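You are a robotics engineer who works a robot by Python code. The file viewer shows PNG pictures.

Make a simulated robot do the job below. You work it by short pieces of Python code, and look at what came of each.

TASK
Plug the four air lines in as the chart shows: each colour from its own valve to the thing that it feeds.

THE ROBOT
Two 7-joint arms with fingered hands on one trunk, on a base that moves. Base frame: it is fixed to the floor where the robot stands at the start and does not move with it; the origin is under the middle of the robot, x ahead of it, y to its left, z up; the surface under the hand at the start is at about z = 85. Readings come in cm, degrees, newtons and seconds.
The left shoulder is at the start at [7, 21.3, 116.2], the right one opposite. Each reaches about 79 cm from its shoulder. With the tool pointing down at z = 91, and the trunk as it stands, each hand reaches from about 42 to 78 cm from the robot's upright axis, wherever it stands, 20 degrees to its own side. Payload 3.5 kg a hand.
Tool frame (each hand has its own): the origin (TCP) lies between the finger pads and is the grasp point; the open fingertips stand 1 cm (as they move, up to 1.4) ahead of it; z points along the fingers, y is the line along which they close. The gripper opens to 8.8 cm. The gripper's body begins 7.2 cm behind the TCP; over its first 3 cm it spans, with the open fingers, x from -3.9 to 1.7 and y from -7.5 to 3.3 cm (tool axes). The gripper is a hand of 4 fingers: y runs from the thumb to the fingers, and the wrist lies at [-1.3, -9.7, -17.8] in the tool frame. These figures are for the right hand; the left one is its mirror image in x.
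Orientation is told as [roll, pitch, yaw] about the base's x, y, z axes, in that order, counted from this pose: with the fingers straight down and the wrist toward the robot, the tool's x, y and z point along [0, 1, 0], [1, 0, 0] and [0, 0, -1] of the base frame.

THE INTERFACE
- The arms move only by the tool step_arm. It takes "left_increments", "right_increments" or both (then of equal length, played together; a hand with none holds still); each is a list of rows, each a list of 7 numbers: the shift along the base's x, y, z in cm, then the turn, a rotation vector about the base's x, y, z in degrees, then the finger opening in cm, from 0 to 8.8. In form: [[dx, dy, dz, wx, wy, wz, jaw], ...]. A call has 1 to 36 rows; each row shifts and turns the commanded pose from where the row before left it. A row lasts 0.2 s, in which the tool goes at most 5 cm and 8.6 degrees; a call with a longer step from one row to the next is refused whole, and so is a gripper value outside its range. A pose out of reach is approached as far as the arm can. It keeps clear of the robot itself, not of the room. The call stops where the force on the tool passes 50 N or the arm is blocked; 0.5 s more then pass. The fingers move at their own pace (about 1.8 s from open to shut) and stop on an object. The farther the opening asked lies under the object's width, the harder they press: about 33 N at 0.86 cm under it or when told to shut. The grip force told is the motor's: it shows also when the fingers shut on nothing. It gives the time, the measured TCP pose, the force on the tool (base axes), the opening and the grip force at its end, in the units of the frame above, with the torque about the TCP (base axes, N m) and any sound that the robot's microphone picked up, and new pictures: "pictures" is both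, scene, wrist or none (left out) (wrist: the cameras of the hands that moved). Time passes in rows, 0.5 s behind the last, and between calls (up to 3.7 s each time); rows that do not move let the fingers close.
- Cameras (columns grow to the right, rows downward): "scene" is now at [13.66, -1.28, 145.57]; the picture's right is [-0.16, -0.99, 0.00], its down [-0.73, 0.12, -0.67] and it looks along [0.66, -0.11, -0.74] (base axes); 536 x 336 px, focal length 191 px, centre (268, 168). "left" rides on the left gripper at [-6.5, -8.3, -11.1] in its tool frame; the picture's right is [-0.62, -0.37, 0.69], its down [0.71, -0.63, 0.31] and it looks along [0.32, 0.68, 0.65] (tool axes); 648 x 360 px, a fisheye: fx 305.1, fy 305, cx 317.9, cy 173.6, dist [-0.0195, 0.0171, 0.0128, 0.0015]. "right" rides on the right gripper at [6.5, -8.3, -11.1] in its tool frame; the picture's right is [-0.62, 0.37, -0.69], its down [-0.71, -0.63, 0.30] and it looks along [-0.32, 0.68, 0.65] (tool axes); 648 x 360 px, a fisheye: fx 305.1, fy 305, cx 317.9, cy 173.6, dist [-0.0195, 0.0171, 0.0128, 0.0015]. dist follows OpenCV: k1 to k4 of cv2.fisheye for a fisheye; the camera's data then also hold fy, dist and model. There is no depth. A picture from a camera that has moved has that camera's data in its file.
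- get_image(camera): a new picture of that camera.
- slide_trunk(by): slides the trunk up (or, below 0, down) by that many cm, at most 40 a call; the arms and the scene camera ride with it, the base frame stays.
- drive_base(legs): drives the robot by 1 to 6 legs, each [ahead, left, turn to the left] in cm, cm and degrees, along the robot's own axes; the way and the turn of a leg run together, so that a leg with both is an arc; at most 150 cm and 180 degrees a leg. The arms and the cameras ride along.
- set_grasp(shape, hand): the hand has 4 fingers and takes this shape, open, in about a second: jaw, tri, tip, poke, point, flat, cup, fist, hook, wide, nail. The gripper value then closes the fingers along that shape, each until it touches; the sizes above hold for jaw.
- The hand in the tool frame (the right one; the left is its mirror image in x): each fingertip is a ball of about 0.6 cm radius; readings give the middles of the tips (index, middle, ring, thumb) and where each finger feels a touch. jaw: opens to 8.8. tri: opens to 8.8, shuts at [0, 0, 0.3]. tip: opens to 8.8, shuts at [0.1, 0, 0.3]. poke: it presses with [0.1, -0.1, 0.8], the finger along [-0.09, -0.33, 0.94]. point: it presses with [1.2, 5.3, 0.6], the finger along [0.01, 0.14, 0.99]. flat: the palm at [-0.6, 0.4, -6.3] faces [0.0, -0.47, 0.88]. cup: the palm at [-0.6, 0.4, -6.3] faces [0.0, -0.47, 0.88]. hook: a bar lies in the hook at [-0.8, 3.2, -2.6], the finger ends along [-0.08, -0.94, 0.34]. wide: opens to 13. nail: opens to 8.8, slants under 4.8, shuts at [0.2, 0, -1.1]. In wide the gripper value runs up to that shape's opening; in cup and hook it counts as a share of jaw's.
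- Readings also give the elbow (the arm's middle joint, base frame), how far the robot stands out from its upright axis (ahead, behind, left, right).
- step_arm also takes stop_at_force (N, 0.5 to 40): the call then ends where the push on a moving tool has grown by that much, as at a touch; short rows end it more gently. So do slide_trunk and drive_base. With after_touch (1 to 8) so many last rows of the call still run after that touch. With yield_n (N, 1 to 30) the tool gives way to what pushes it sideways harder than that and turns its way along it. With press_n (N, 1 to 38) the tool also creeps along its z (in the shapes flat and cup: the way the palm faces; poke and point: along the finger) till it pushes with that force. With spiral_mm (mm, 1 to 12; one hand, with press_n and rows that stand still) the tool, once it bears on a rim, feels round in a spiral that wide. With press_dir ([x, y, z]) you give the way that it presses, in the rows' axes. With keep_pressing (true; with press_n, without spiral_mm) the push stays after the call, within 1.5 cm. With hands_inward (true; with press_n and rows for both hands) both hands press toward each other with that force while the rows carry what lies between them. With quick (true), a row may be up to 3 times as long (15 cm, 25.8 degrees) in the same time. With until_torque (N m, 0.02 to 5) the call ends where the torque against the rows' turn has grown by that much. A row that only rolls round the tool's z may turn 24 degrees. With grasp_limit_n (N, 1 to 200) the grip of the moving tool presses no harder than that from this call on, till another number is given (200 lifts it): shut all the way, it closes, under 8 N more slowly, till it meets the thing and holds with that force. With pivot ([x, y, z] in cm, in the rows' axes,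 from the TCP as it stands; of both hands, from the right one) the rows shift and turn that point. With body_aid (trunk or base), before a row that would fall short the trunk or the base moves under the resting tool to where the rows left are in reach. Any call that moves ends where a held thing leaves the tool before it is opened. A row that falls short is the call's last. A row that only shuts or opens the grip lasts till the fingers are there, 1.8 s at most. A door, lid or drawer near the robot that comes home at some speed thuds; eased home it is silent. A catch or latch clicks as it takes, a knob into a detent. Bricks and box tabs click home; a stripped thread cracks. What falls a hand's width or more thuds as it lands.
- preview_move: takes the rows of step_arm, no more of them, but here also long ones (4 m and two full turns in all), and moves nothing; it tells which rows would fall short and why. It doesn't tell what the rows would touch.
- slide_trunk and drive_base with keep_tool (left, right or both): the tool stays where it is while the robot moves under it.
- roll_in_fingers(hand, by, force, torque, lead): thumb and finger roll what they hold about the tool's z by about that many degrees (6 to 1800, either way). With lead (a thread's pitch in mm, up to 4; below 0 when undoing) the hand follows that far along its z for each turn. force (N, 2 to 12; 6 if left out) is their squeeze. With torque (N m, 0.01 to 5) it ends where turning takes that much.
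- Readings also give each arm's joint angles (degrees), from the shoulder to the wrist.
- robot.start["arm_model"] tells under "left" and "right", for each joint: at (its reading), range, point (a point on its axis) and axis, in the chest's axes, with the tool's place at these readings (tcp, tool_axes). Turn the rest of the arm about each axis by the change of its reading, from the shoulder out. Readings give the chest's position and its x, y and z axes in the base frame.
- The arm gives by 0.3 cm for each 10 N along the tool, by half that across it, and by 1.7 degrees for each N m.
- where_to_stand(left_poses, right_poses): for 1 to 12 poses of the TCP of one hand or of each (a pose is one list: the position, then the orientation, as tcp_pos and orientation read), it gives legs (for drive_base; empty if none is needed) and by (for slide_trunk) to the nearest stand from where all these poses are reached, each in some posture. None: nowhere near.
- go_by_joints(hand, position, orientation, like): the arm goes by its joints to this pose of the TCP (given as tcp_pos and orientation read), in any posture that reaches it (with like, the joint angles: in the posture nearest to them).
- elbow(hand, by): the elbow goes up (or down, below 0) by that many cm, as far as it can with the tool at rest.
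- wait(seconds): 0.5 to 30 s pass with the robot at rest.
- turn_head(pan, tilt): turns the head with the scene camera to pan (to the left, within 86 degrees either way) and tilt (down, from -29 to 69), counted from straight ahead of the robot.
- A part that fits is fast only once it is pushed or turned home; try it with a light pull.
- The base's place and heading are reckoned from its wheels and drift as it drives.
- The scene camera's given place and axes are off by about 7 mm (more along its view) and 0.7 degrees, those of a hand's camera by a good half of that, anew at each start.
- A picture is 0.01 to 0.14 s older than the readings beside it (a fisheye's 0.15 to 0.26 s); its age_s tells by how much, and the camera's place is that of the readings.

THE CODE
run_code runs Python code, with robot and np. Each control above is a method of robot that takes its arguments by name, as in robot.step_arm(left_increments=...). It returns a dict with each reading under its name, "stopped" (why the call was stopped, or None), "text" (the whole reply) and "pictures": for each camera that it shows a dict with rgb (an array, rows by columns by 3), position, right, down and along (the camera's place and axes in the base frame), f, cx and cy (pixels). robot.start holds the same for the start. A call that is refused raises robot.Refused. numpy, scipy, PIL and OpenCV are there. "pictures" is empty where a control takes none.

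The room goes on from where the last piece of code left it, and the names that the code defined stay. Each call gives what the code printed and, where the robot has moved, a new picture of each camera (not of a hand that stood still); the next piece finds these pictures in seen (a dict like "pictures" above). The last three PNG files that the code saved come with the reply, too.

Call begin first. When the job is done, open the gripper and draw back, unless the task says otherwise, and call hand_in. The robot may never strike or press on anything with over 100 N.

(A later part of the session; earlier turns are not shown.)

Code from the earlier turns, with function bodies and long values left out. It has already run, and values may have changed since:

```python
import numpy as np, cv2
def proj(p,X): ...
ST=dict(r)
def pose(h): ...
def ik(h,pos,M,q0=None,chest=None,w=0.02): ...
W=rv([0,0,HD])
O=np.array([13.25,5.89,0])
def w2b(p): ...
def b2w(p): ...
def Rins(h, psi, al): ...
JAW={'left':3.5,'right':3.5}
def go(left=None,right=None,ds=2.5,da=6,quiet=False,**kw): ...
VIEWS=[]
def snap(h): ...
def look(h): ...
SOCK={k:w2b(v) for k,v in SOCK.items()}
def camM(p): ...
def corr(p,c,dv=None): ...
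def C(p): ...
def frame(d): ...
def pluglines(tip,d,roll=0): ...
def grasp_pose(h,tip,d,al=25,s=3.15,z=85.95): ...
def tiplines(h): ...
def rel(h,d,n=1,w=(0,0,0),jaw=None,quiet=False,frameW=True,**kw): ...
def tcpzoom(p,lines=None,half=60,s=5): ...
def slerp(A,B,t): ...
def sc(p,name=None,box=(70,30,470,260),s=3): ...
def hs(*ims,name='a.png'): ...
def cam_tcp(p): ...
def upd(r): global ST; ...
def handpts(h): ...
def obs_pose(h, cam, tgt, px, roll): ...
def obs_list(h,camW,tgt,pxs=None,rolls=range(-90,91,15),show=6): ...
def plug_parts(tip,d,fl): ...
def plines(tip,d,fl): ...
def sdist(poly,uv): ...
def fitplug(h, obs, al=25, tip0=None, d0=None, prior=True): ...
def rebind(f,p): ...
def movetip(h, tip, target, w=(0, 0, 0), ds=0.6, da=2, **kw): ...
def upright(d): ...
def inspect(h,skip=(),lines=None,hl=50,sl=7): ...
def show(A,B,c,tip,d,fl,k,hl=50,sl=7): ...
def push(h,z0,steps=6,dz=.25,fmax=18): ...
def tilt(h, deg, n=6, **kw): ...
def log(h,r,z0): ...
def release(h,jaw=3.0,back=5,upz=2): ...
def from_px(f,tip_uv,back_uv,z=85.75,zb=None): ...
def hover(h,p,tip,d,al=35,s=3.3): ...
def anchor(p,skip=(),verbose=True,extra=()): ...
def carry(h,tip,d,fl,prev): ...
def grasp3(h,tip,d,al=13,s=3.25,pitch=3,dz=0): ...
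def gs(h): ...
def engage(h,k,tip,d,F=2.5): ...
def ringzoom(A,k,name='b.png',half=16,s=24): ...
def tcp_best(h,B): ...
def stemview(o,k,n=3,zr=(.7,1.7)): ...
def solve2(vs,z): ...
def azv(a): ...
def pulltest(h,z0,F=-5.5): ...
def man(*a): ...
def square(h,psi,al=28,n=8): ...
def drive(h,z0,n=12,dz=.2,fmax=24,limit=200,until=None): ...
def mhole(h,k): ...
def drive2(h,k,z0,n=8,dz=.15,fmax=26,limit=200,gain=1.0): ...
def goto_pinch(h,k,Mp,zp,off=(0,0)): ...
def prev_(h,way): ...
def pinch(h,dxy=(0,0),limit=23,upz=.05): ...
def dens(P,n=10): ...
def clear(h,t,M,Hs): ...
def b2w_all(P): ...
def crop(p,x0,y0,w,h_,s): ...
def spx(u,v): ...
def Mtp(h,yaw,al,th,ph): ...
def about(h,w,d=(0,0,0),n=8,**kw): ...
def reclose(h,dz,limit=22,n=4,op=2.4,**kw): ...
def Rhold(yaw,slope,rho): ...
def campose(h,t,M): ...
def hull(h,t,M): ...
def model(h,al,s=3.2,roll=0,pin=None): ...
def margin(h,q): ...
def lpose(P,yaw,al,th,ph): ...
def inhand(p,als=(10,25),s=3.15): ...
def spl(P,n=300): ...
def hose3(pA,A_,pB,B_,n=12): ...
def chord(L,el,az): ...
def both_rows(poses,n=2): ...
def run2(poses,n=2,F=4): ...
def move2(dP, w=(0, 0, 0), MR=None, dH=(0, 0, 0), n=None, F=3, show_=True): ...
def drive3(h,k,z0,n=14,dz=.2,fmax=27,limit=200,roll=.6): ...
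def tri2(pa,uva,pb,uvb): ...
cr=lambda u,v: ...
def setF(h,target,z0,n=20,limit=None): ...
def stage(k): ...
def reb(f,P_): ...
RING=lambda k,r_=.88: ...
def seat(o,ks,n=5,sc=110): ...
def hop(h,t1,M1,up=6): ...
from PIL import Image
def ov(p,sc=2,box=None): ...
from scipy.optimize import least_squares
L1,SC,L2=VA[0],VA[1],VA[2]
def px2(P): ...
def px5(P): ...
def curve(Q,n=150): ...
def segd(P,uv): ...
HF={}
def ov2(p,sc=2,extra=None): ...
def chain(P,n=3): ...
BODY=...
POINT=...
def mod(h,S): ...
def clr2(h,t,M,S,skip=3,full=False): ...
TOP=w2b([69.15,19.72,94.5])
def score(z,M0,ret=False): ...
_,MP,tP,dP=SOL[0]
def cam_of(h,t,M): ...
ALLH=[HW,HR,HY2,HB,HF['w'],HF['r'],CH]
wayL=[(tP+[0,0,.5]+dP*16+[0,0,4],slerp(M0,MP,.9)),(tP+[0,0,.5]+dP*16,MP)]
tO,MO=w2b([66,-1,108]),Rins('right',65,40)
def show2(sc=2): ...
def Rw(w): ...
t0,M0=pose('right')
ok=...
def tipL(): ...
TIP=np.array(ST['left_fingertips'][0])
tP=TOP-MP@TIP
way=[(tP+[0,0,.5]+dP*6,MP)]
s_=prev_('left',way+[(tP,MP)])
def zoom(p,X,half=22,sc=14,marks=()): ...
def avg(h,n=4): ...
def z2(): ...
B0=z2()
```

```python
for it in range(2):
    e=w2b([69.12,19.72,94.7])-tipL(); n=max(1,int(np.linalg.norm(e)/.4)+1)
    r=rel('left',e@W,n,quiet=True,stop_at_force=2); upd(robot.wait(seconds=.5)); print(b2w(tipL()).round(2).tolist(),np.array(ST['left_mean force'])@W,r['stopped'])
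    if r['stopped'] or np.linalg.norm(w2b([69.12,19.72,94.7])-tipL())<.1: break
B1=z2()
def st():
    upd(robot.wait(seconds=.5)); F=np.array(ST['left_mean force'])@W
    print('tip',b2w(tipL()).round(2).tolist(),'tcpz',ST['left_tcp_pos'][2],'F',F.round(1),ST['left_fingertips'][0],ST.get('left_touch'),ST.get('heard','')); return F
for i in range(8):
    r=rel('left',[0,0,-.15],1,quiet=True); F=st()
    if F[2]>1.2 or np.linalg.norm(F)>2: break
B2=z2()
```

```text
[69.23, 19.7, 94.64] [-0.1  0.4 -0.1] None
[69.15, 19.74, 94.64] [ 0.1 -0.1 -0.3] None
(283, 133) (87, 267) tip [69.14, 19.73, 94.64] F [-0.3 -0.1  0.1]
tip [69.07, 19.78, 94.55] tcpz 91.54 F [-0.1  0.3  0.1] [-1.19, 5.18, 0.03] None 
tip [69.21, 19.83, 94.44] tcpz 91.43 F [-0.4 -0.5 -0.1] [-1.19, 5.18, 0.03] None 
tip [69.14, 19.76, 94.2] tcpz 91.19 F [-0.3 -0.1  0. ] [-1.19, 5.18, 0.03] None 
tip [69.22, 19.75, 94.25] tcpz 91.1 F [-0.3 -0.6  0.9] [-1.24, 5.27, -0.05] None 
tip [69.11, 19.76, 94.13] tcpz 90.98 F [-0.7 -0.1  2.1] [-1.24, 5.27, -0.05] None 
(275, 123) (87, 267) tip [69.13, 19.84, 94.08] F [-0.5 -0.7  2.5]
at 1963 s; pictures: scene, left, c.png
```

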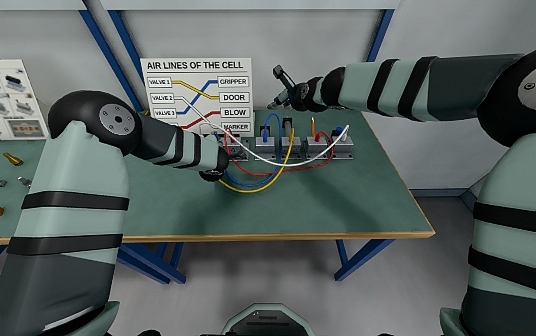

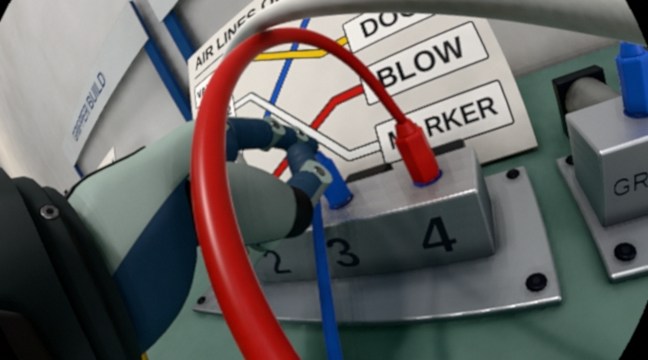

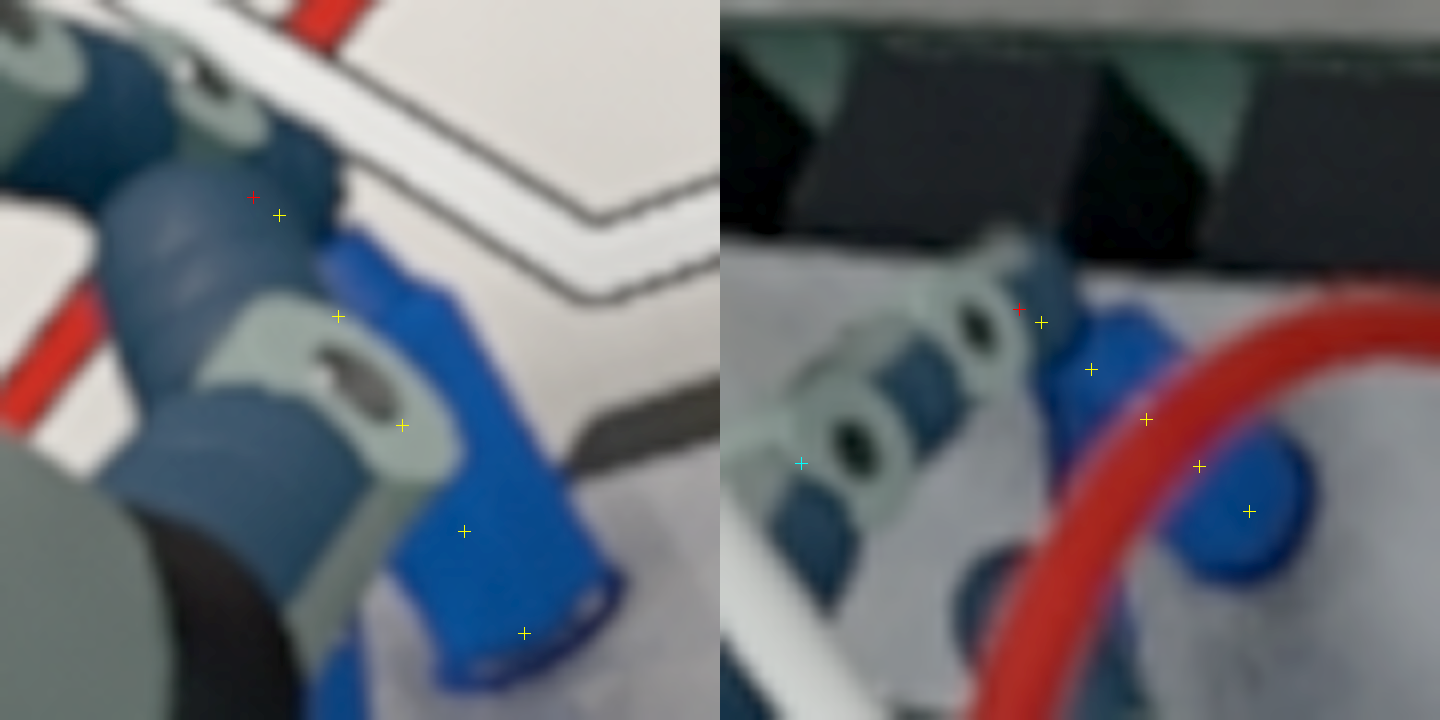

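```python
F=np.array(ST['left_mean force'])@W
for i in range(10):
    c_=np.clip(np.where(np.abs(F[:2])>1.2,F[:2],0)*.02,-.05,.05)
    r=rel('left',[c_[0],c_[1],-.12],1,quiet=True)
    if r.get('heard'): print('HEARD',r['heard'])
    F=st(); d=b2w(tipL())[:2]-[69.12,19.72]
    if F[2]>9.5 or np.linalg.norm(d)>.45: break
B3=z2()
```

```text
tip [69.23, 19.77, 93.95] tcpz 90.84 F [-0.2 -0.4  3.6] [-1.23, 5.31, 0.03] [[-1.02, 5.05, 0.44], None, None, None] 
tip [69.18, 19.74, 93.99] tcpz 90.88 F [ 0.  -0.2  4.9] [-1.28, 5.17, -0.02] [[-0.93, 4.99, 0.35], None, None, None] 
tip [69.35, 19.89, 93.93] tcpz 90.74 F [-0.4 -0.5  6. ] [-1.23, 5.44, 0.03] [[-1.03, 5.13, 0.31], None, None, None] 
tip [69.2, 19.71, 93.95] tcpz 90.82 F [-0.7 -0.3  6.9] [-1.19, 5.26, -0.01] [[-1.07, 5.11, 0.27], None, None, None] 
tip [69.23, 19.71, 93.93] tcpz 90.79 F [-0.1  0.3  7.8] [-1.19, 5.26, -0.01] [[-1.04, 5.04, 0.18], None, None, None] 
tip [69.18, 19.75, 93.88] tcpz 90.67 F [-1.2 -0.5  9. ] [-1.21, 5.37, 0.0] [[-1.01, 5.19, 0.27], None, None, None] 
tip [68.98, 19.94, 93.95] tcpz 90.7 F [ 0.  -0.3  9.4] [-1.19, 5.25, -0.13] [[-0.99, 5.12, 0.22], None, None, None] 
tip [69.01, 19.67, 93.72] tcpz 90.55 F [-0.6 -0.3 10.1] [-1.18, 5.25, -0.02] [[-1.03, 5.03, 0.37], None, None, None] 
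(273, 119) (87, 267) tip [69.02, 19.66, 93.73] F [-0.9 -0.2 10.5]
at 1972 s; pictures: scene, left, c.png
```

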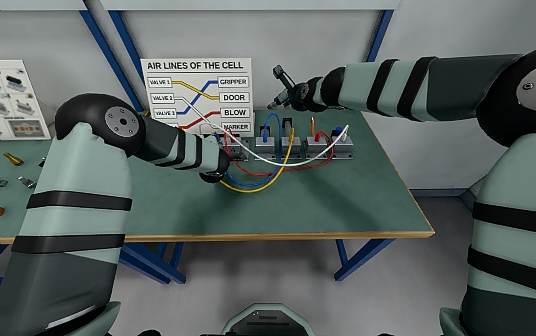

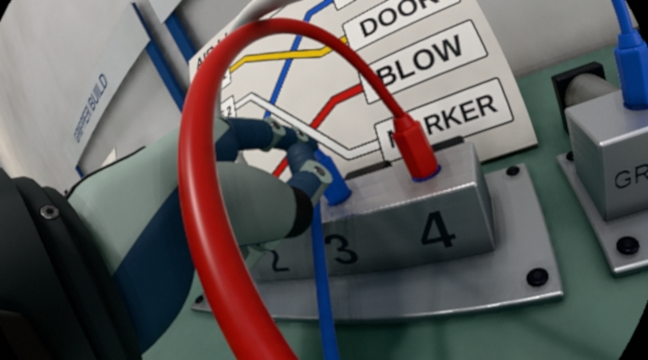

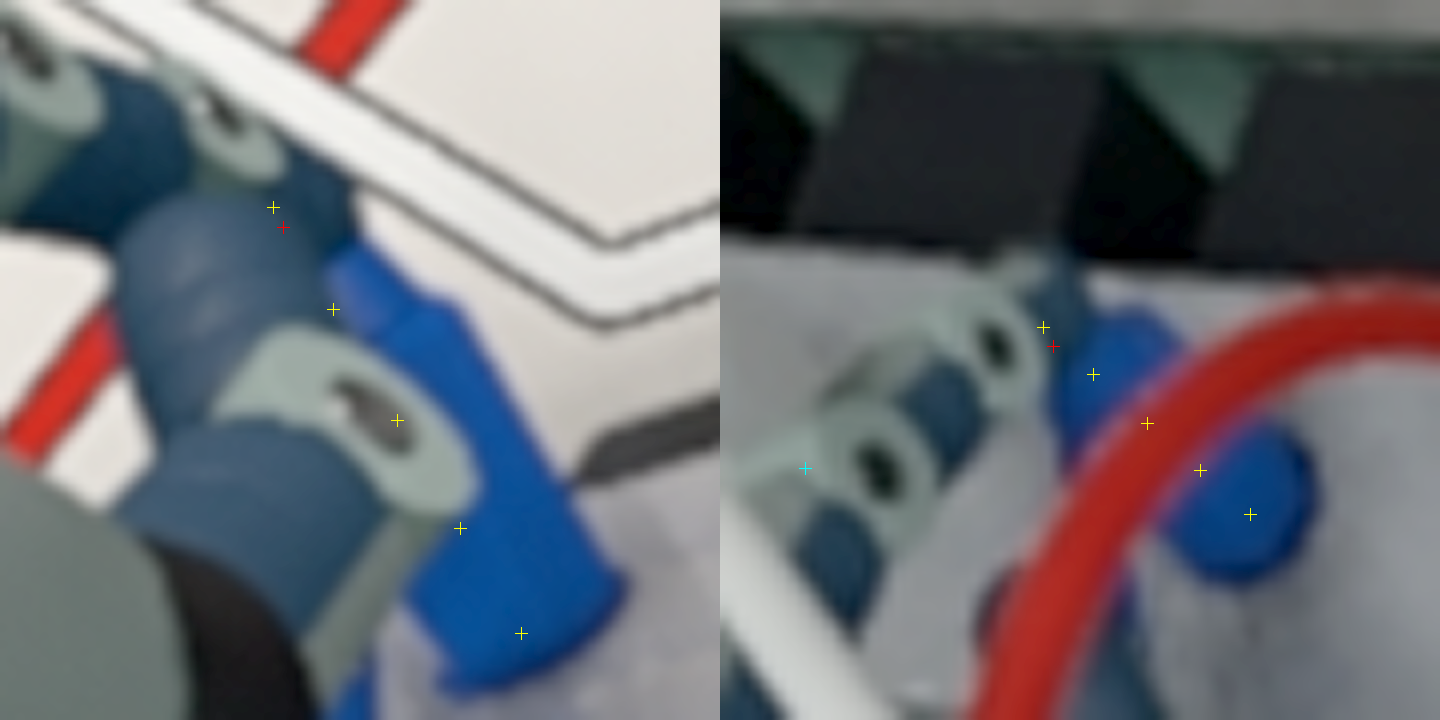

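```python
r=rel('left',[0,0,-0.0],1,quiet=True); st()
r=rel('left',[0,0,1.1],5,quiet=True); F=st()
go(left=(tP+[0,0,.5]+dP*1.5,MP),ds=.4,da=3,stop_at_force=2.5); B4=z2()
S3=SOCK['v3']
ims=[zoom(B[0],S3+[0,0,1.6],36,10)[0] for B in (B0,B4)]
Image.fromarray(np.hstack(ims)).save('/tmp/d.png')
```

```text
tip [68.99, 19.68, 93.75] tcpz 90.58 F [ 0.4  0.7 10.9] [-1.17, 5.2, -0.06] [[-0.96, 4.99, 0.32], None, None, None] 
tip [69.14, 19.68, 93.94] tcpz 91.03 F [1.9 0.8 2.6] [-1.19, 5.02, 0.06] None 
  left W [63.8 18.1 92.8] ori [-26.2, -29.4, 27.7] F [-0.3, -1.0, -0.1] M [0.01, 0.0, 0.01] w 8.04 g 0.1
(299, 133) (87, 267) tip [67.88, 19.85, 95.78] F [-0.1  0.1  0.4]
at 1977 s; pictures: scene, left, c.png, d.png
```

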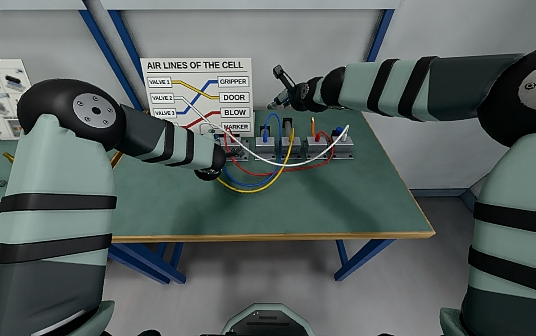

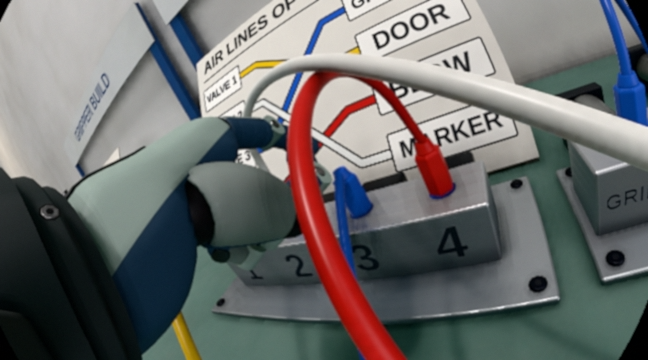

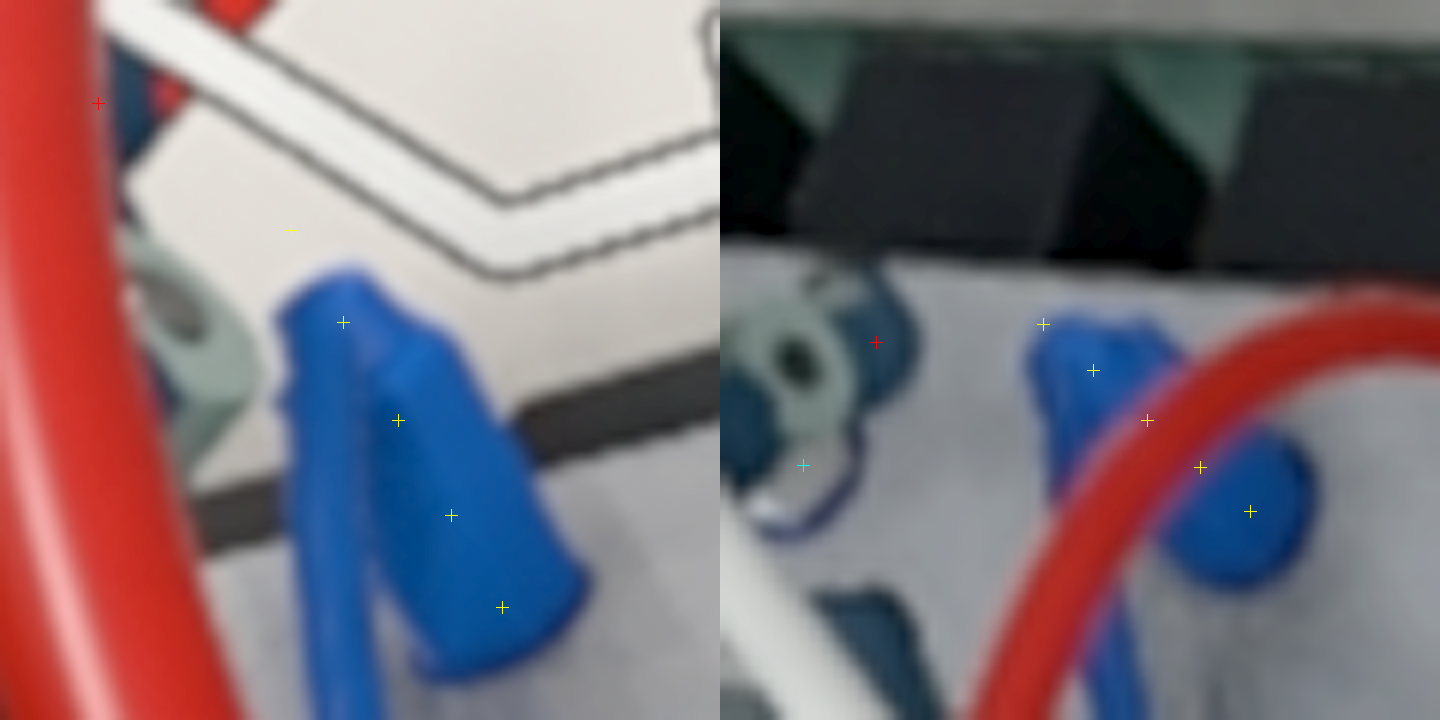

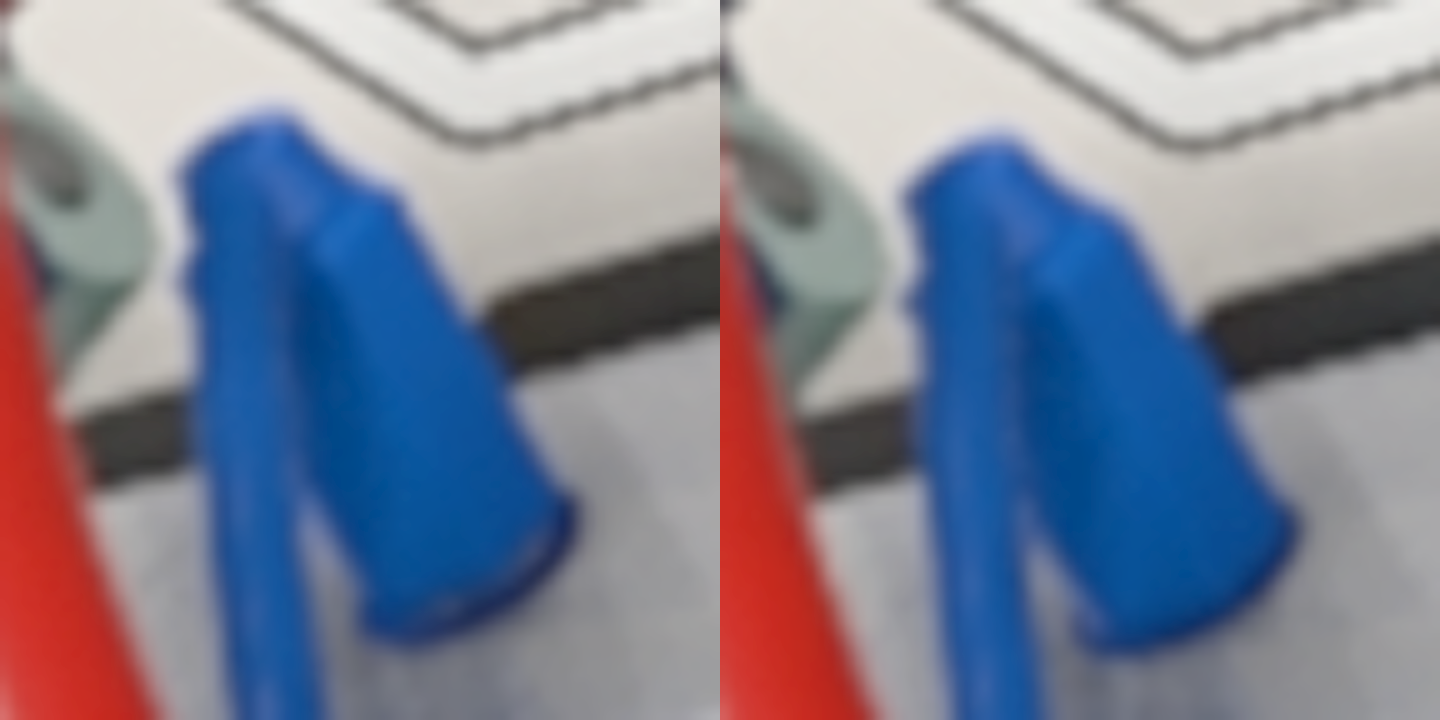

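```python
i4=zoom(B4[0],SOCK['v4']+[0,0,1.6],36,10)[0]
go(left=(tP+[0,0,.5]+dP*7,MP),ds=.6,da=3,stop_at_force=2.5)
upd(robot.wait(seconds=.5)); a=avg('left',5)
i5=zoom(a,SOCK['d1']+[0,0,1.6],36,10)[0]
Image.fromarray(np.hstack([i4,i5])).save('/tmp/d.png')
o,p=seat('left',['v2','v3','v4','d1']); Image.fromarray(np.hstack(o)).save('/tmp/c.png')
```

```text
left W [59.1 18.7 95.9] ori [-25.8, -29.7, 27.5] F [-0.4, -0.9, 0.8] M [0.0, 0.02, -0.04] w 8.04 g 0.1
v2 el 26 dist 28
v3 el 29 dist 26
v4 el 31 dist 24
d1 el 29 dist 25
at 1981 s; pictures: scene, left, d.png, c.png
```

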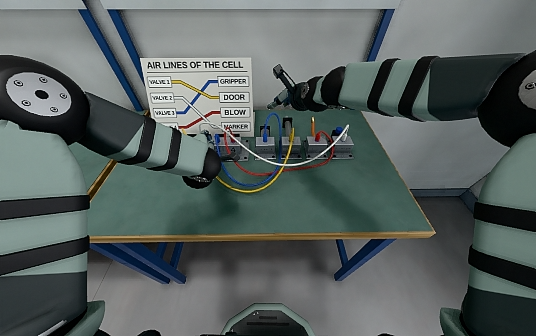

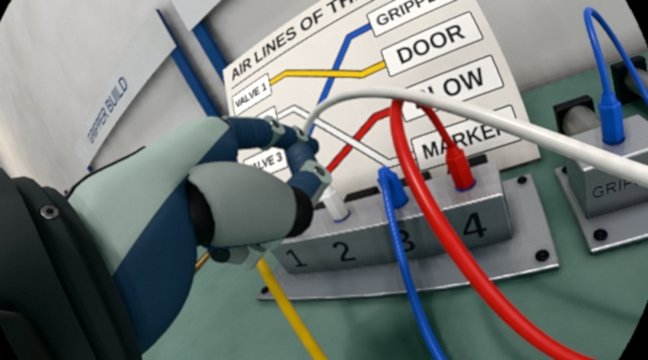

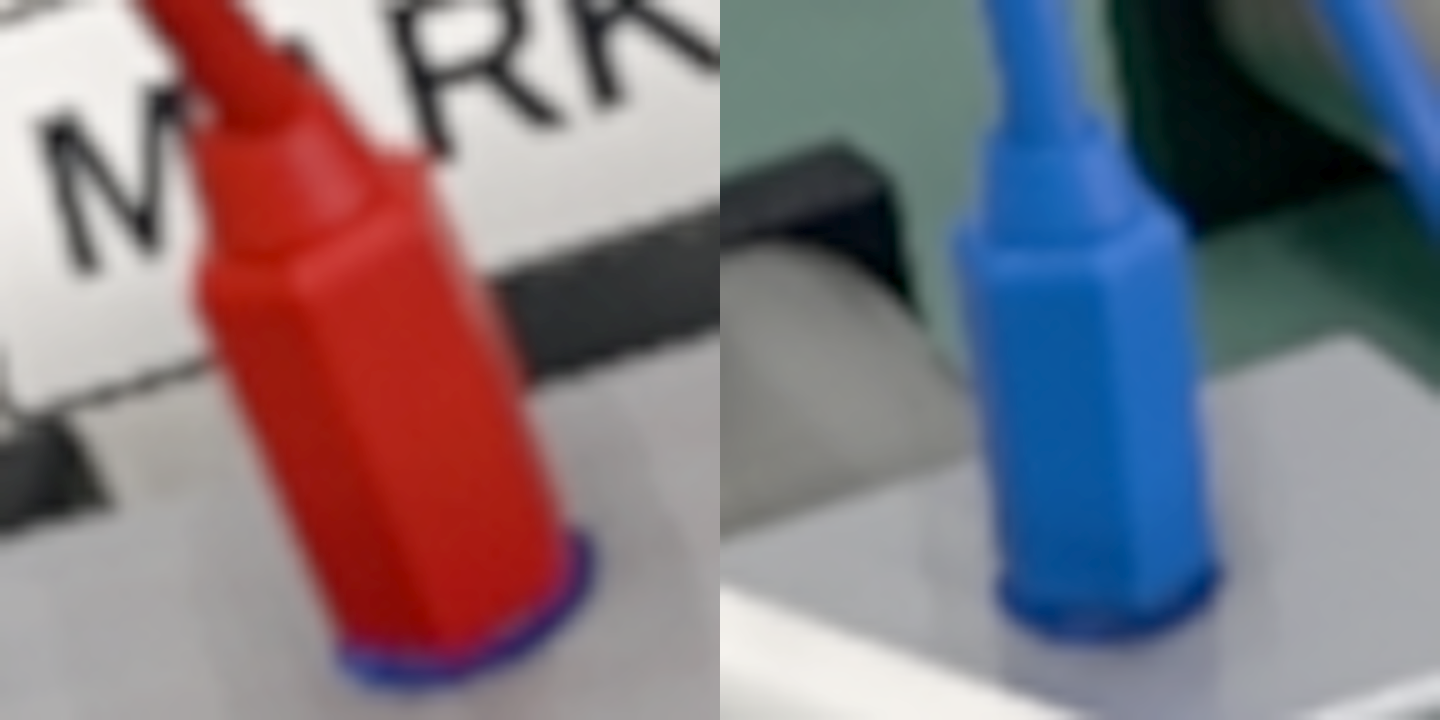

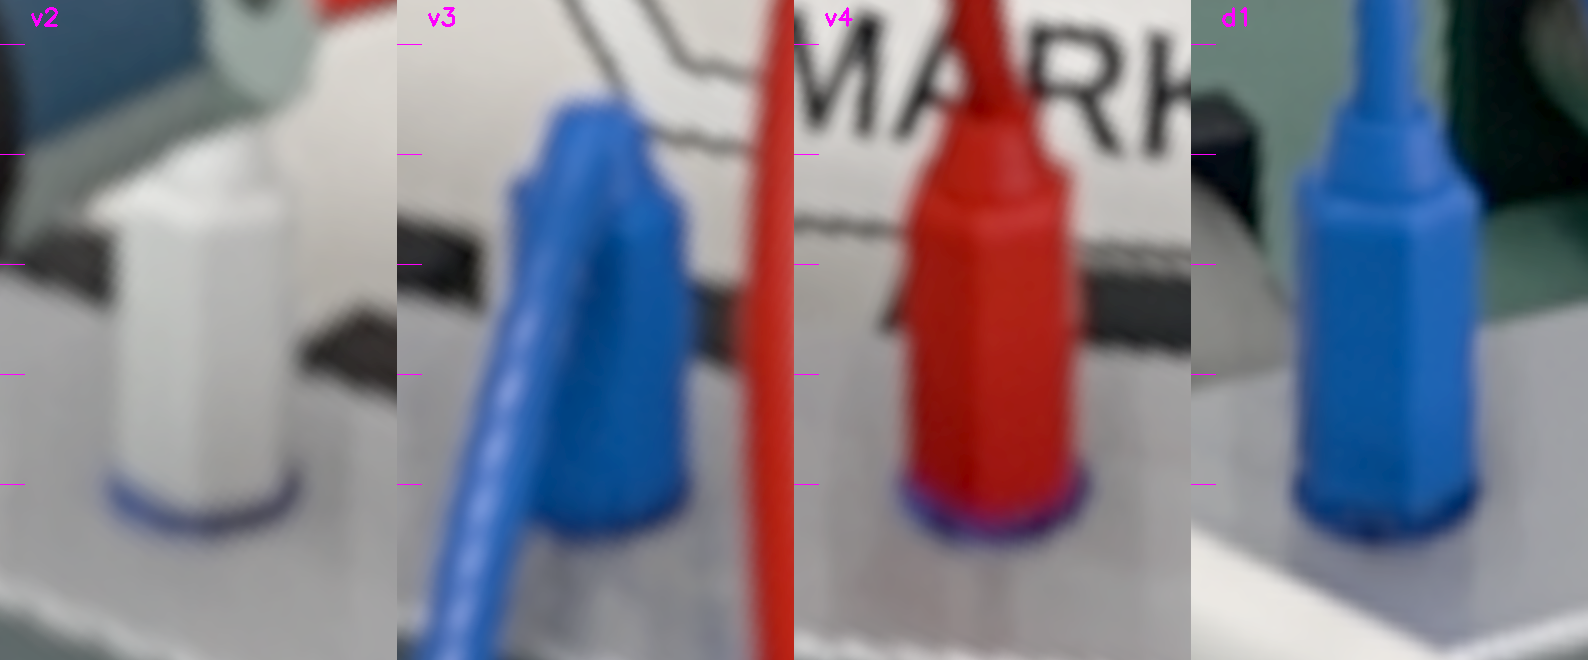

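```python
go(left=[(tP+[0,0,.5]+dP*16,MP),(tP+[0,0,.5]+dP*16+[0,0,6],MP)],ds=1,da=3,stop_at_force=2.5)
t0,M0=pose('left'); way=[(t0+W@[0,-2,2],Rw([0,0,-22])@M0)]; s_=prev_('left',way); print(s_[:150], clr2('left',*way[0],POINT))
if s_.startswith('every'): go(left=way,ds=1,da=3,stop_at_force=2.5)
L3=C(look('left')); R3=C(snap('right')); R4=C(VIEWS[749])
for p,n_ in ((L3,'a'),(R3,'b'),(R4,'c')): Image.fromarray(ov2(p)).save(f'/tmp/{n_}.png')
print(b2w(SOCK['d1']).round(2).tolist(),b2w(SOCK['d2']).round(2).tolist())
```

```text
left W [ 51.9  19.4 106.6] ori [-26.0, -29.8, 27.2] F [-0.2, 0.5, -0.5] M [0.04, 0.01, 0.02] w 8.04 g 0.0
every row is in reach 12.896360602401819
  left W [ 51.8  17.5 108.8] ori [-26.2, -29.6, 5.3] F [-0.1, 0.0, -0.7] M [-0.02, -0.01, 0.01] w 8.04 g 0.0
[69.6, 1.63, 90.03] [69.86, -8.34, 90.09]
at 1990 s; pictures: scene, left, a.png, b.png, c.png
```

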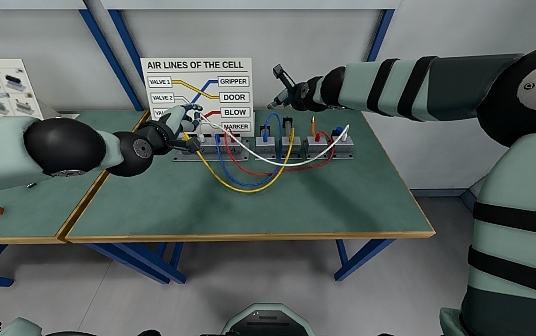

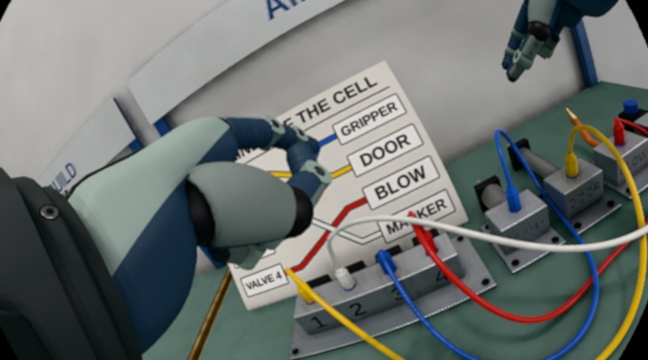

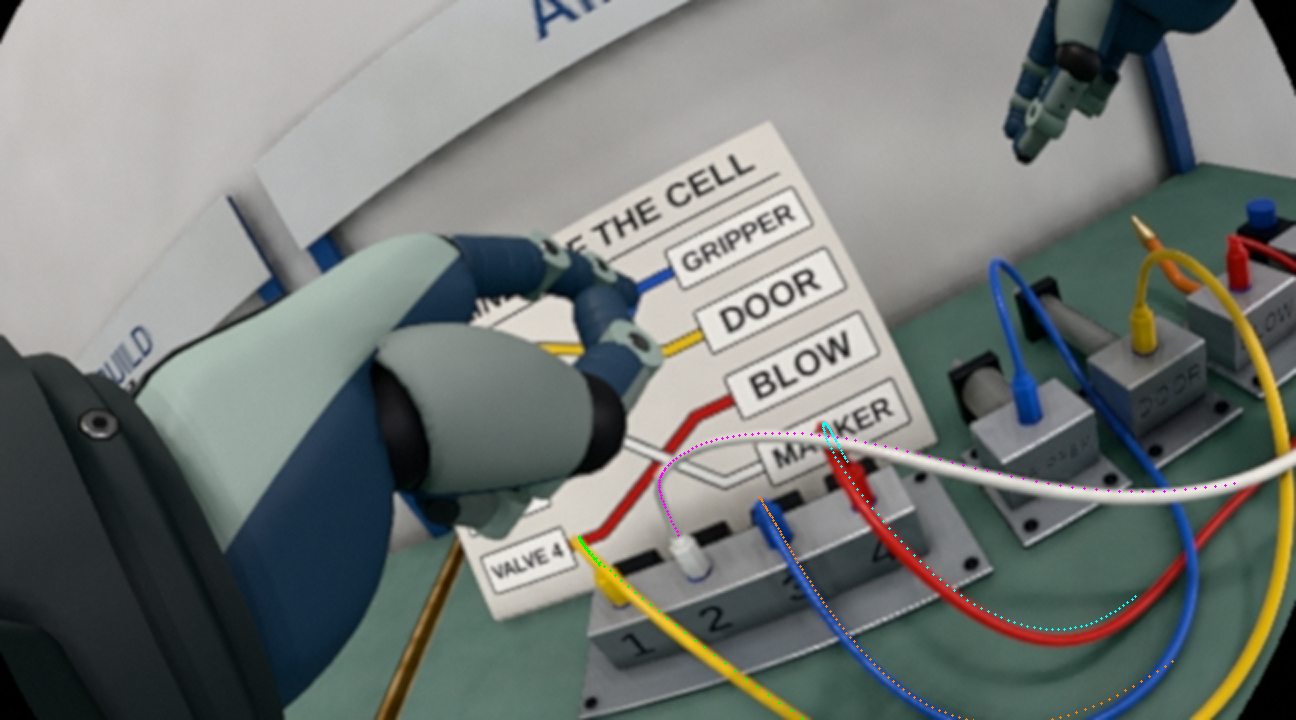

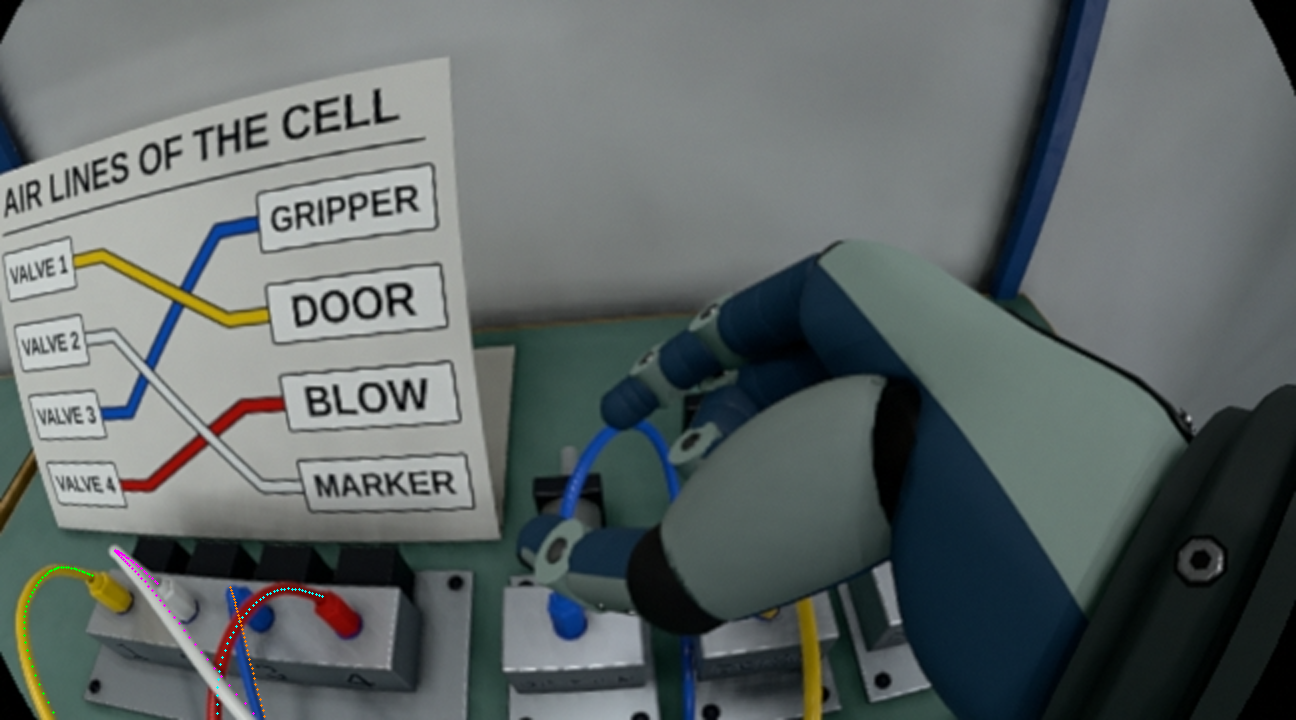

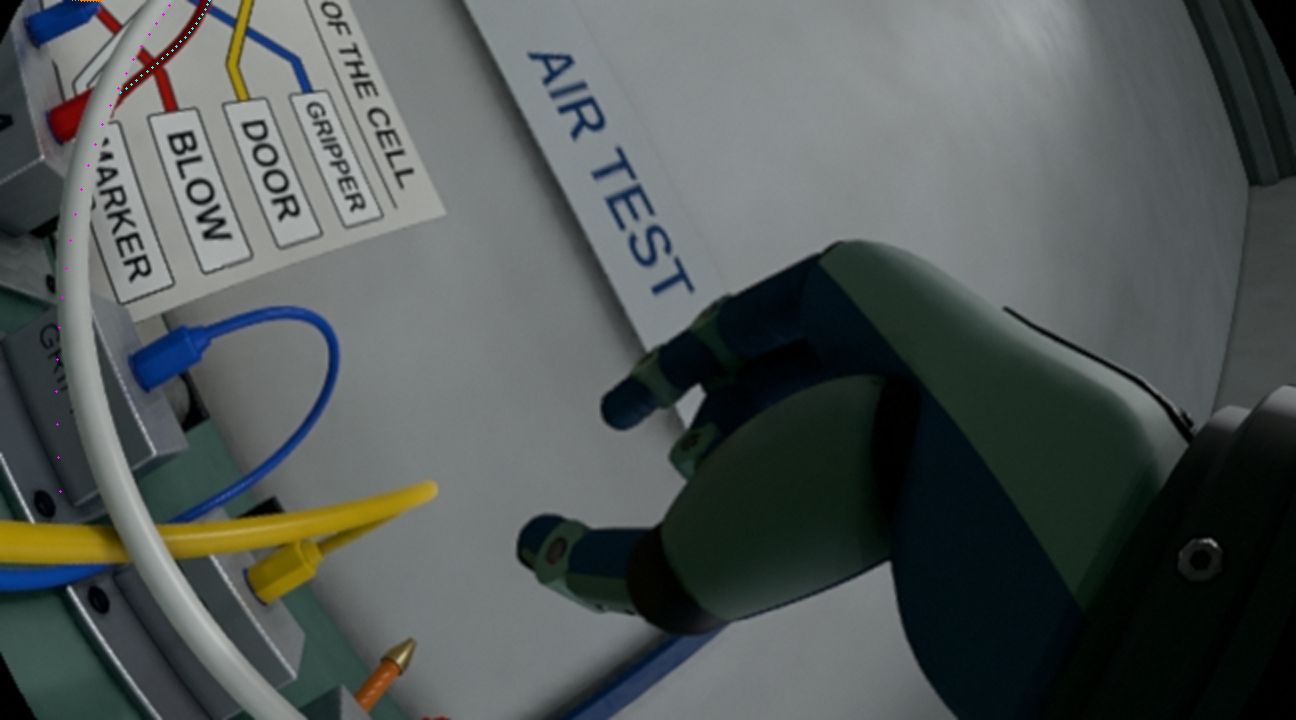

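```python
OBS2={'b2':[(L3,px2([(1018,370),(1003,320),(995,275),(1003,263),(1030,300),(1070,360),(1110,420),(1160,480),(1188,540)])),
 (R3,px2([(570,510),(585,470),(610,432),(650,430),(672,480),(690,650),(688,715)])),
 (R4,px2([(215,331),(260,317),(305,315),(333,350),(320,410),(270,465),(220,498),(180,518),(60,575)])),
 (SC,px5([(578,215),(590,145),(620,120),(650,160),(655,280),(640,390)]))],
'y2':[(L3,px2([(1140,300),(1146,265),(1165,255),(1205,278),(1245,330),(1275,410),(1287,500),(1280,580),(1250,660)])),
 (R3,px2([(803,605),(810,660),(810,715)])),(R4,px2([(330,546),(380,520),(432,490),(350,513),(250,535),(100,545),(5,541)])),
 (SC,px5([(708,225),(718,200),(705,290),(675,370),(630,440),(560,495)]))],
'w2':[(L3,px2([(850,445),(950,470),(1050,490),(1150,497),(1230,487),(1290,465)])),
 (R4,px2([(130,40),(95,120),(73,220),(76,330),(100,440),(150,555),(220,650),(285,712)])),
 (SC,px5([(450,268),(520,322),(600,362),(690,377),(780,360),(870,310)])),(L2,px2([(1130,485),(1180,545),(1225,610),(1262,662)]))]}
INIT2={'b2':[(69.6,1.6,93.5),(70.5,1.3,97.5),(73,-1,99.5),(74,-3.5,96),(71,-4.5,91),(65,-4,87.5),(58,-3,86),(53,0,86)],
'y2':[(69.9,-8.3,93.5),(68.5,-8.3,97),(65,-8,99),(60,-7,97),(55,-5.5,93),(51,-3,89),(48,2,86),(47,8,86)],
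'w2':[(65,17.5,100.4),(61.9,12.8,99.6),(58.8,8.4,97.5),(56.5,3.1,94.7),(55,-3,93),(55,-9,93),(57,-15,95),(60,-20,97)]}
for c in OBS2:
    q0=curve(np.array(INIT2[c],float),9)
    def f(z):
        q=z[:-2].reshape(-1,3); X=O+curve(q,200)@W.T; dl=np.linalg.norm(np.diff(q,axis=0),axis=1); d0=np.linalg.norm(np.diff(q0,axis=0),axis=1)
        return np.r_[np.concatenate([segd(P+(z[-2:] if A is SC else 0),proj(A,X)) for A,P in OBS2[c]]),((q-q0)*np.array([3]+[.1]*8)[:,None]).ravel(),(dl-d0)*1.,.5*np.diff(q,3,axis=0).ravel(),(z[-2:]-[-1.4,1.9])*.7]
    s=least_squares(f,np.r_[q0.ravel(),-1.4,1.9],max_nfev=300); HF[c]=curve(s.x[:-2],90); n=sum(len(P) for A,P in OBS2[c])
    print(c,'rms',np.sqrt(np.mean(s.fun[:n]**2)).round(2),s.x[-2:],np.round(s.x[:-2].reshape(-1,3),1).tolist())
PINCH=np.vstack([chain([(.05,2.1,.35,.62),(.35,3,-1.4,.75),(.6,3.5,-3.8,.85),(1.0,2.4,-8.6,1.15)]),
 chain([(0,-2.2,.1,.65),(0,-3.2,-1.6,.9),(0,-3.8,-4.2,1.2),(0,-3.8,-6.6,1.9),(0,-4.5,-9,2.2)]),BODY])
D1=b2w(SOCK['d1'])
def boxd(P,c,hw): return np.linalg.norm(np.maximum(np.abs(P-c)-hw,0),axis=1)
def clr3(h,t,M,S,full=False):
    S=mod(h,S); P=(t+S[:,:3]@M.T-O)@W; r_=S[:,3]; o={}
    for c in ('w','w2','r','y2','b2'): o[c]=(np.linalg.norm(P[:,None]-HF[c][None],axis=2).min(1)-r_-.3).min()
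    o['ch']=(boxd(P,[80,24,100],[3,20,15])-r_).min(); o['bench']=(P[:,2]-r_-85).min()
    o['blk']=min((boxd(P,[70,y,87.5],[3,3.6,2.5])-r_).min() for y in (1.6,-8.3))+.5
    return {k:round(float(v),1) for k,v in o.items()} if full else min(o.values())
for h in ('right','left'):
    res=[]
    for psi in range(-40,70,10):
        for al in range(10,70,10):
            M=Rins(h,psi,al); t=SOCK['d1']+[0,0,2.0]-M@[0,-.1,.25]; res.append((clr3(h,t,M,PINCH),psi,al,t,M))
    res.sort(key=lambda x:-x[0])
    for c,psi,al,t,M in res[:6]:
        q,e=ik(h,t,M); print(h,round(c,1),psi,al,round(e,1),q.round(0),clr3(h,t,M,PINCH,True))
```

```text
b2 rms 0.59 [-1.3  2.6] [[69.8, 1.7, 93.5], [71.9, 0.9, 97.4], [75.2, -0.8, 98.2], [77.7, -2.7, 96.3], [77.5, -4.2, 92.1], [73.7, -4.4, 88.4], [68.1, -4.4, 86.1], [62.0, -3.7, 85.9], [57.1, -1.9, 86.6]]
y2 rms 0.5 [-0.7  2.3] [[69.9, -8.4, 93.4], [68.7, -8.5, 96.4], [65.9, -8.0, 98.3], [62.0, -7.5, 98.6], [57.3, -6.3, 96.3], [53.4, -4.3, 92.9], [50.2, -1.0, 90.0], [48.1, 3.8, 88.3], [47.1, 9.1, 87.6]]
w2 rms 0.49 [-2.2  3.6] [[65.1, 17.5, 100.5], [61.1, 15.0, 101.8], [58.0, 11.4, 100.5], [56.0, 6.8, 97.7], [54.5, 1.8, 95.1], [53.3, -3.6, 94.1], [53.3, -8.8, 94.6], [54.6, -13.9, 96.4], [56.8, -18.4, 98.8]]
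right 1.6 30 50 0.0 [100. -14.  69.  41.  68.  27.  38.] {'w': 2.2, 'w2': 1.7, 'r': 6.3, 'y2': 2.1, 'b2': 1.6, 'ch': 6.9, 'bench': 6.4, 'blk': 1.9}
right 1.6 30 60 0.0 [ 83. -13. 126.  31.  54.  75. -18.] {'w': 3.1, 'w2': 3.0, 'r': 5.7, 'y2': 2.6, 'b2': 1.6, 'ch': 6.9, 'bench': 6.3, 'blk': 1.8}
right 1.6 20 60 0.0 [ 74. -15. 130.  39.   5.  91. -58.] {'w': 2.4, 'w2': 2.2, 'r': 5.5, 'y2': 3.4, 'b2': 1.6, 'ch': 7.3, 'bench': 6.3, 'blk': 1.8}
right 1.6 40 60 0.0 [101. -14.  70.  34.  66.  17.  19.] {'w': 3.9, 'w2': 4.0, 'r': 6.2, 'y2': 2.0, 'b2': 1.6, 'ch': 6.5, 'bench': 6.3, 'blk': 1.8}
right 1.6 10 60 0.5 [ 80. -23. 130.  20.   4.  89. -50.] {'w': 1.6, 'w2': 1.8, 'r': 4.4, 'y2': 4.3, 'b2': 1.6, 'ch': 6.8, 'bench': 6.3, 'blk': 1.8}
right 1.5 50 60 0.0 [104.  -6.  66.  48.  59.  14.  17.] {'w': 4.8, 'w2': 5.1, 'r': 7.0, 'y2': 1.6, 'b2': 1.5, 'ch': 6.1, 'bench': 6.3, 'blk': 1.8}
left 1.7 20 50 0.0 [ 85.  -8. 113.  39.  69.  71.  16.] {'w': 2.2, 'w2': 3.0, 'r': 6.6, 'y2': 3.1, 'b2': 1.7, 'ch': 5.9, 'bench': 6.4, 'blk': 1.9}
left 1.6 10 60 0.0 [ 75. -15. 128.  35.  -4.  95. -59.] {'w': 4.1, 'w2': 5.4, 'r': 7.5, 'y2': 2.1, 'b2': 1.6, 'ch': 6.3, 'bench': 6.3, 'blk': 1.8}
left 1.6 20 60 0.0 [ 82. -12. 130.  30.  54.  83. -15.] {'w': 4.1, 'w2': 4.9, 'r': 6.8, 'y2': 3.5, 'b2': 1.6, 'ch': 5.9, 'bench': 6.3, 'blk': 1.8}
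left 1.6 30 50 0.0 [105.  -8.  60.  54.  66.  21.  47.] {'w': 1.6, 'w2': 2.9, 'r': 5.3, 'y2': 4.7, 'b2': 1.6, 'ch': 5.6, 'bench': 6.4, 'blk': 1.9}
left 1.6 30 60 0.0 [ 88.  -8. 116.  33.  69.  63.  -2.] {'w': 3.6, 'w2': 4.7, 'r': 5.8, 'y2': 4.6, 'b2': 1.6, 'ch': 5.6, 'bench': 6.3, 'blk': 1.8}
left 1.5 40 60 0.0 [108.  -9.  56.  50.  61.   8.  32.] {'w': 3.3, 'w2': 4.4, 'r': 4.9, 'y2': 4.8, 'b2': 1.5, 'ch': 5.1, 'bench': 6.3, 'blk': 1.8}
at 1990 s; pictures: none, as the robot has not moved
```

```python
for psi,al in ((50,60),(55,60),(55,65),(60,65),(55,70),(60,70)):
    M=Rins('right',psi,al); t=SOCK['d1']+[0,0,2.0]-M@[0,-.1,.25]; q,e=ik('right',t,M)
    print(psi,al,round(e,1),q.round(0),clr3('right',t,M,PINCH,True),[round(clr3('right',t-M[:,2]*s,M,PINCH),1) for s in (2,4,6,9,12)])
MQ=Rins('right',55,65); tQ=SOCK['d1']+[0,0,2.0]-MQ@[0,-.1,.25]
t0,M0=pose('right'); wayR=[(tQ-MQ[:,2]*15,MQ)]
print(b2w(wayR[0][0]),[round(clr3('right',t0+(wayR[0][0]-t0)*k,slerp(M0,MQ,k),PINCH),1) for k in (0,.3,.6,1)],prev_('right',wayR+[(tQ,MQ)]))
print(np.linalg.norm(hull('left',*pose('left'))[:,None]-hull('right',tQ,MQ)[None],axis=2).min())
```

```text
50 60 0.0 [104.  -6.  66.  48.  59.  14.  17.] {'w': 4.8, 'w2': 5.1, 'r': 7.0, 'y2': 1.6, 'b2': 1.5, 'ch': 6.1, 'bench': 6.3, 'blk': 1.8} [np.float64(1.3), np.float64(1.6), np.float64(1.6), np.float64(2.7), np.float64(4.6)]
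55 60 0.0 [104.  -3.  66.  52.  55.  13.  13.] {'w': 5.2, 'w2': 5.6, 'r': 7.5, 'y2': 1.5, 'b2': 1.5, 'ch': 6.0, 'bench': 6.3, 'blk': 1.8} [np.float64(1.3), np.float64(1.6), np.float64(1.7), np.float64(2.7), np.float64(4.5)]
55 65 0.0 [105.  -9.  61.  43.  57.   6.  11.] {'w': 5.5, 'w2': 5.8, 'r': 6.7, 'y2': 2.2, 'b2': 1.3, 'ch': 6.0, 'bench': 6.3, 'blk': 1.8} [np.float64(1.2), np.float64(1.4), np.float64(2.2), np.float64(3.8), np.float64(5.5)]
60 65 0.0 [105.  -6.  63.  47.  55.   6.   6.] {'w': 5.7, 'w2': 5.9, 'r': 7.1, 'y2': 2.3, 'b2': 1.1, 'ch': 5.7, 'bench': 6.3, 'blk': 1.8} [np.float64(1.1), np.float64(1.3), np.float64(2.0), np.float64(3.8), np.float64(5.5)]
55 70 0.0 [108. -18.  41.  36.  53. -13.  18.] {'w': 5.1, 'w2': 5.5, 'r': 5.9, 'y2': 3.0, 'b2': 0.9, 'ch': 5.9, 'bench': 6.3, 'blk': 1.8} [np.float64(1.1), np.float64(1.1), np.float64(1.8), np.float64(3.8), np.float64(6.4)]
60 70 0.0 [107. -13.  51.  39.  54.  -6.   8.] {'w': 5.2, 'w2': 5.5, 'r': 6.3, 'y2': 3.1, 'b2': 0.6, 'ch': 5.6, 'bench': 6.3, 'blk': 1.8} [np.float64(1.0), np.float64(1.0), np.float64(1.6), np.float64(3.6), np.float64(6.2)]
[ 66.   -3.7 105.9] [np.float64(9.0), np.float64(8.6), np.float64(8.3), np.float64(7.2)] every row is in reach
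12.995686381478606
at 1990 s; pictures: scene
```

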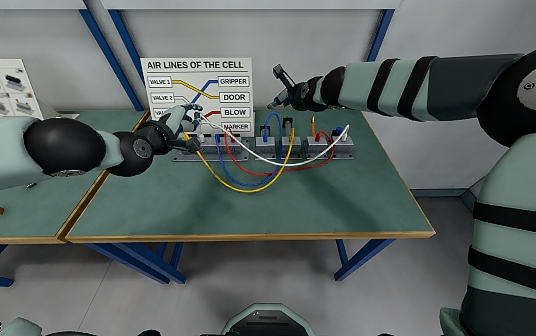

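```python
MQ=Rins('right',56,63); tQ=SOCK['d1']+[0,0,2.0]-MQ@[0,-.1,.25]
JAW['right']=2.8
r=go(right=[(tQ-MQ[:,2]*15,MQ)],ds=1,da=3,stop_at_force=2.5)
if not r['stopped']: r=go(right=[(tQ-MQ[:,2]*4,MQ)],ds=.6,da=3,stop_at_force=2)
def z3():
    upd(robot.wait(seconds=.5)); a,b=avg('left'),avg('right'); S=SOCK['d1']; t,M=pose('right'); f=np.array(ST['right_fingertips'])
    mk=[(S+[0,0,z],(255,255,0)) for z in (0,1,2,3)]+[(t+M@f[i],(255,0,0)) for i in (0,3)]
    i1,o1=zoom(a,S+[0,0,3],45,8,mk); i2,o2=zoom(b,S+[0,0,2.5],72,5,mk)
    Image.fromarray(np.hstack([i1,i2])).save('/tmp/c.png'); print('pinch',((t+M@(f[0]+f[3])/2-S)@W).round(2).tolist(),'F',np.array(ST['right_mean force'])@W,ST['right_joint angles']); return a,b
Q0=z3()
```

```text
right W [ 65.7  -4.2 105.5] ori [27.2, 0.1, -43.6] F [0.3, -0.1, 0.0] M [0.0, -0.02, -0.03] w 2.6 g 0.0
  right W [68.6 -0.2 95.8] ori [26.8, 0.2, -43.4] F [-0.5, 0.1, 1.0] M [0.02, 0.01, 0.02] w 2.6 g 0.1
pinch [-1.04, -1.67, 5.53] F [ 0.1 -0.2  0.1] [125.2, -13.0, 27.6, 65.5, 32.1, -12.3, 43.0]
at 1998 s; pictures: scene, right, c.png
```

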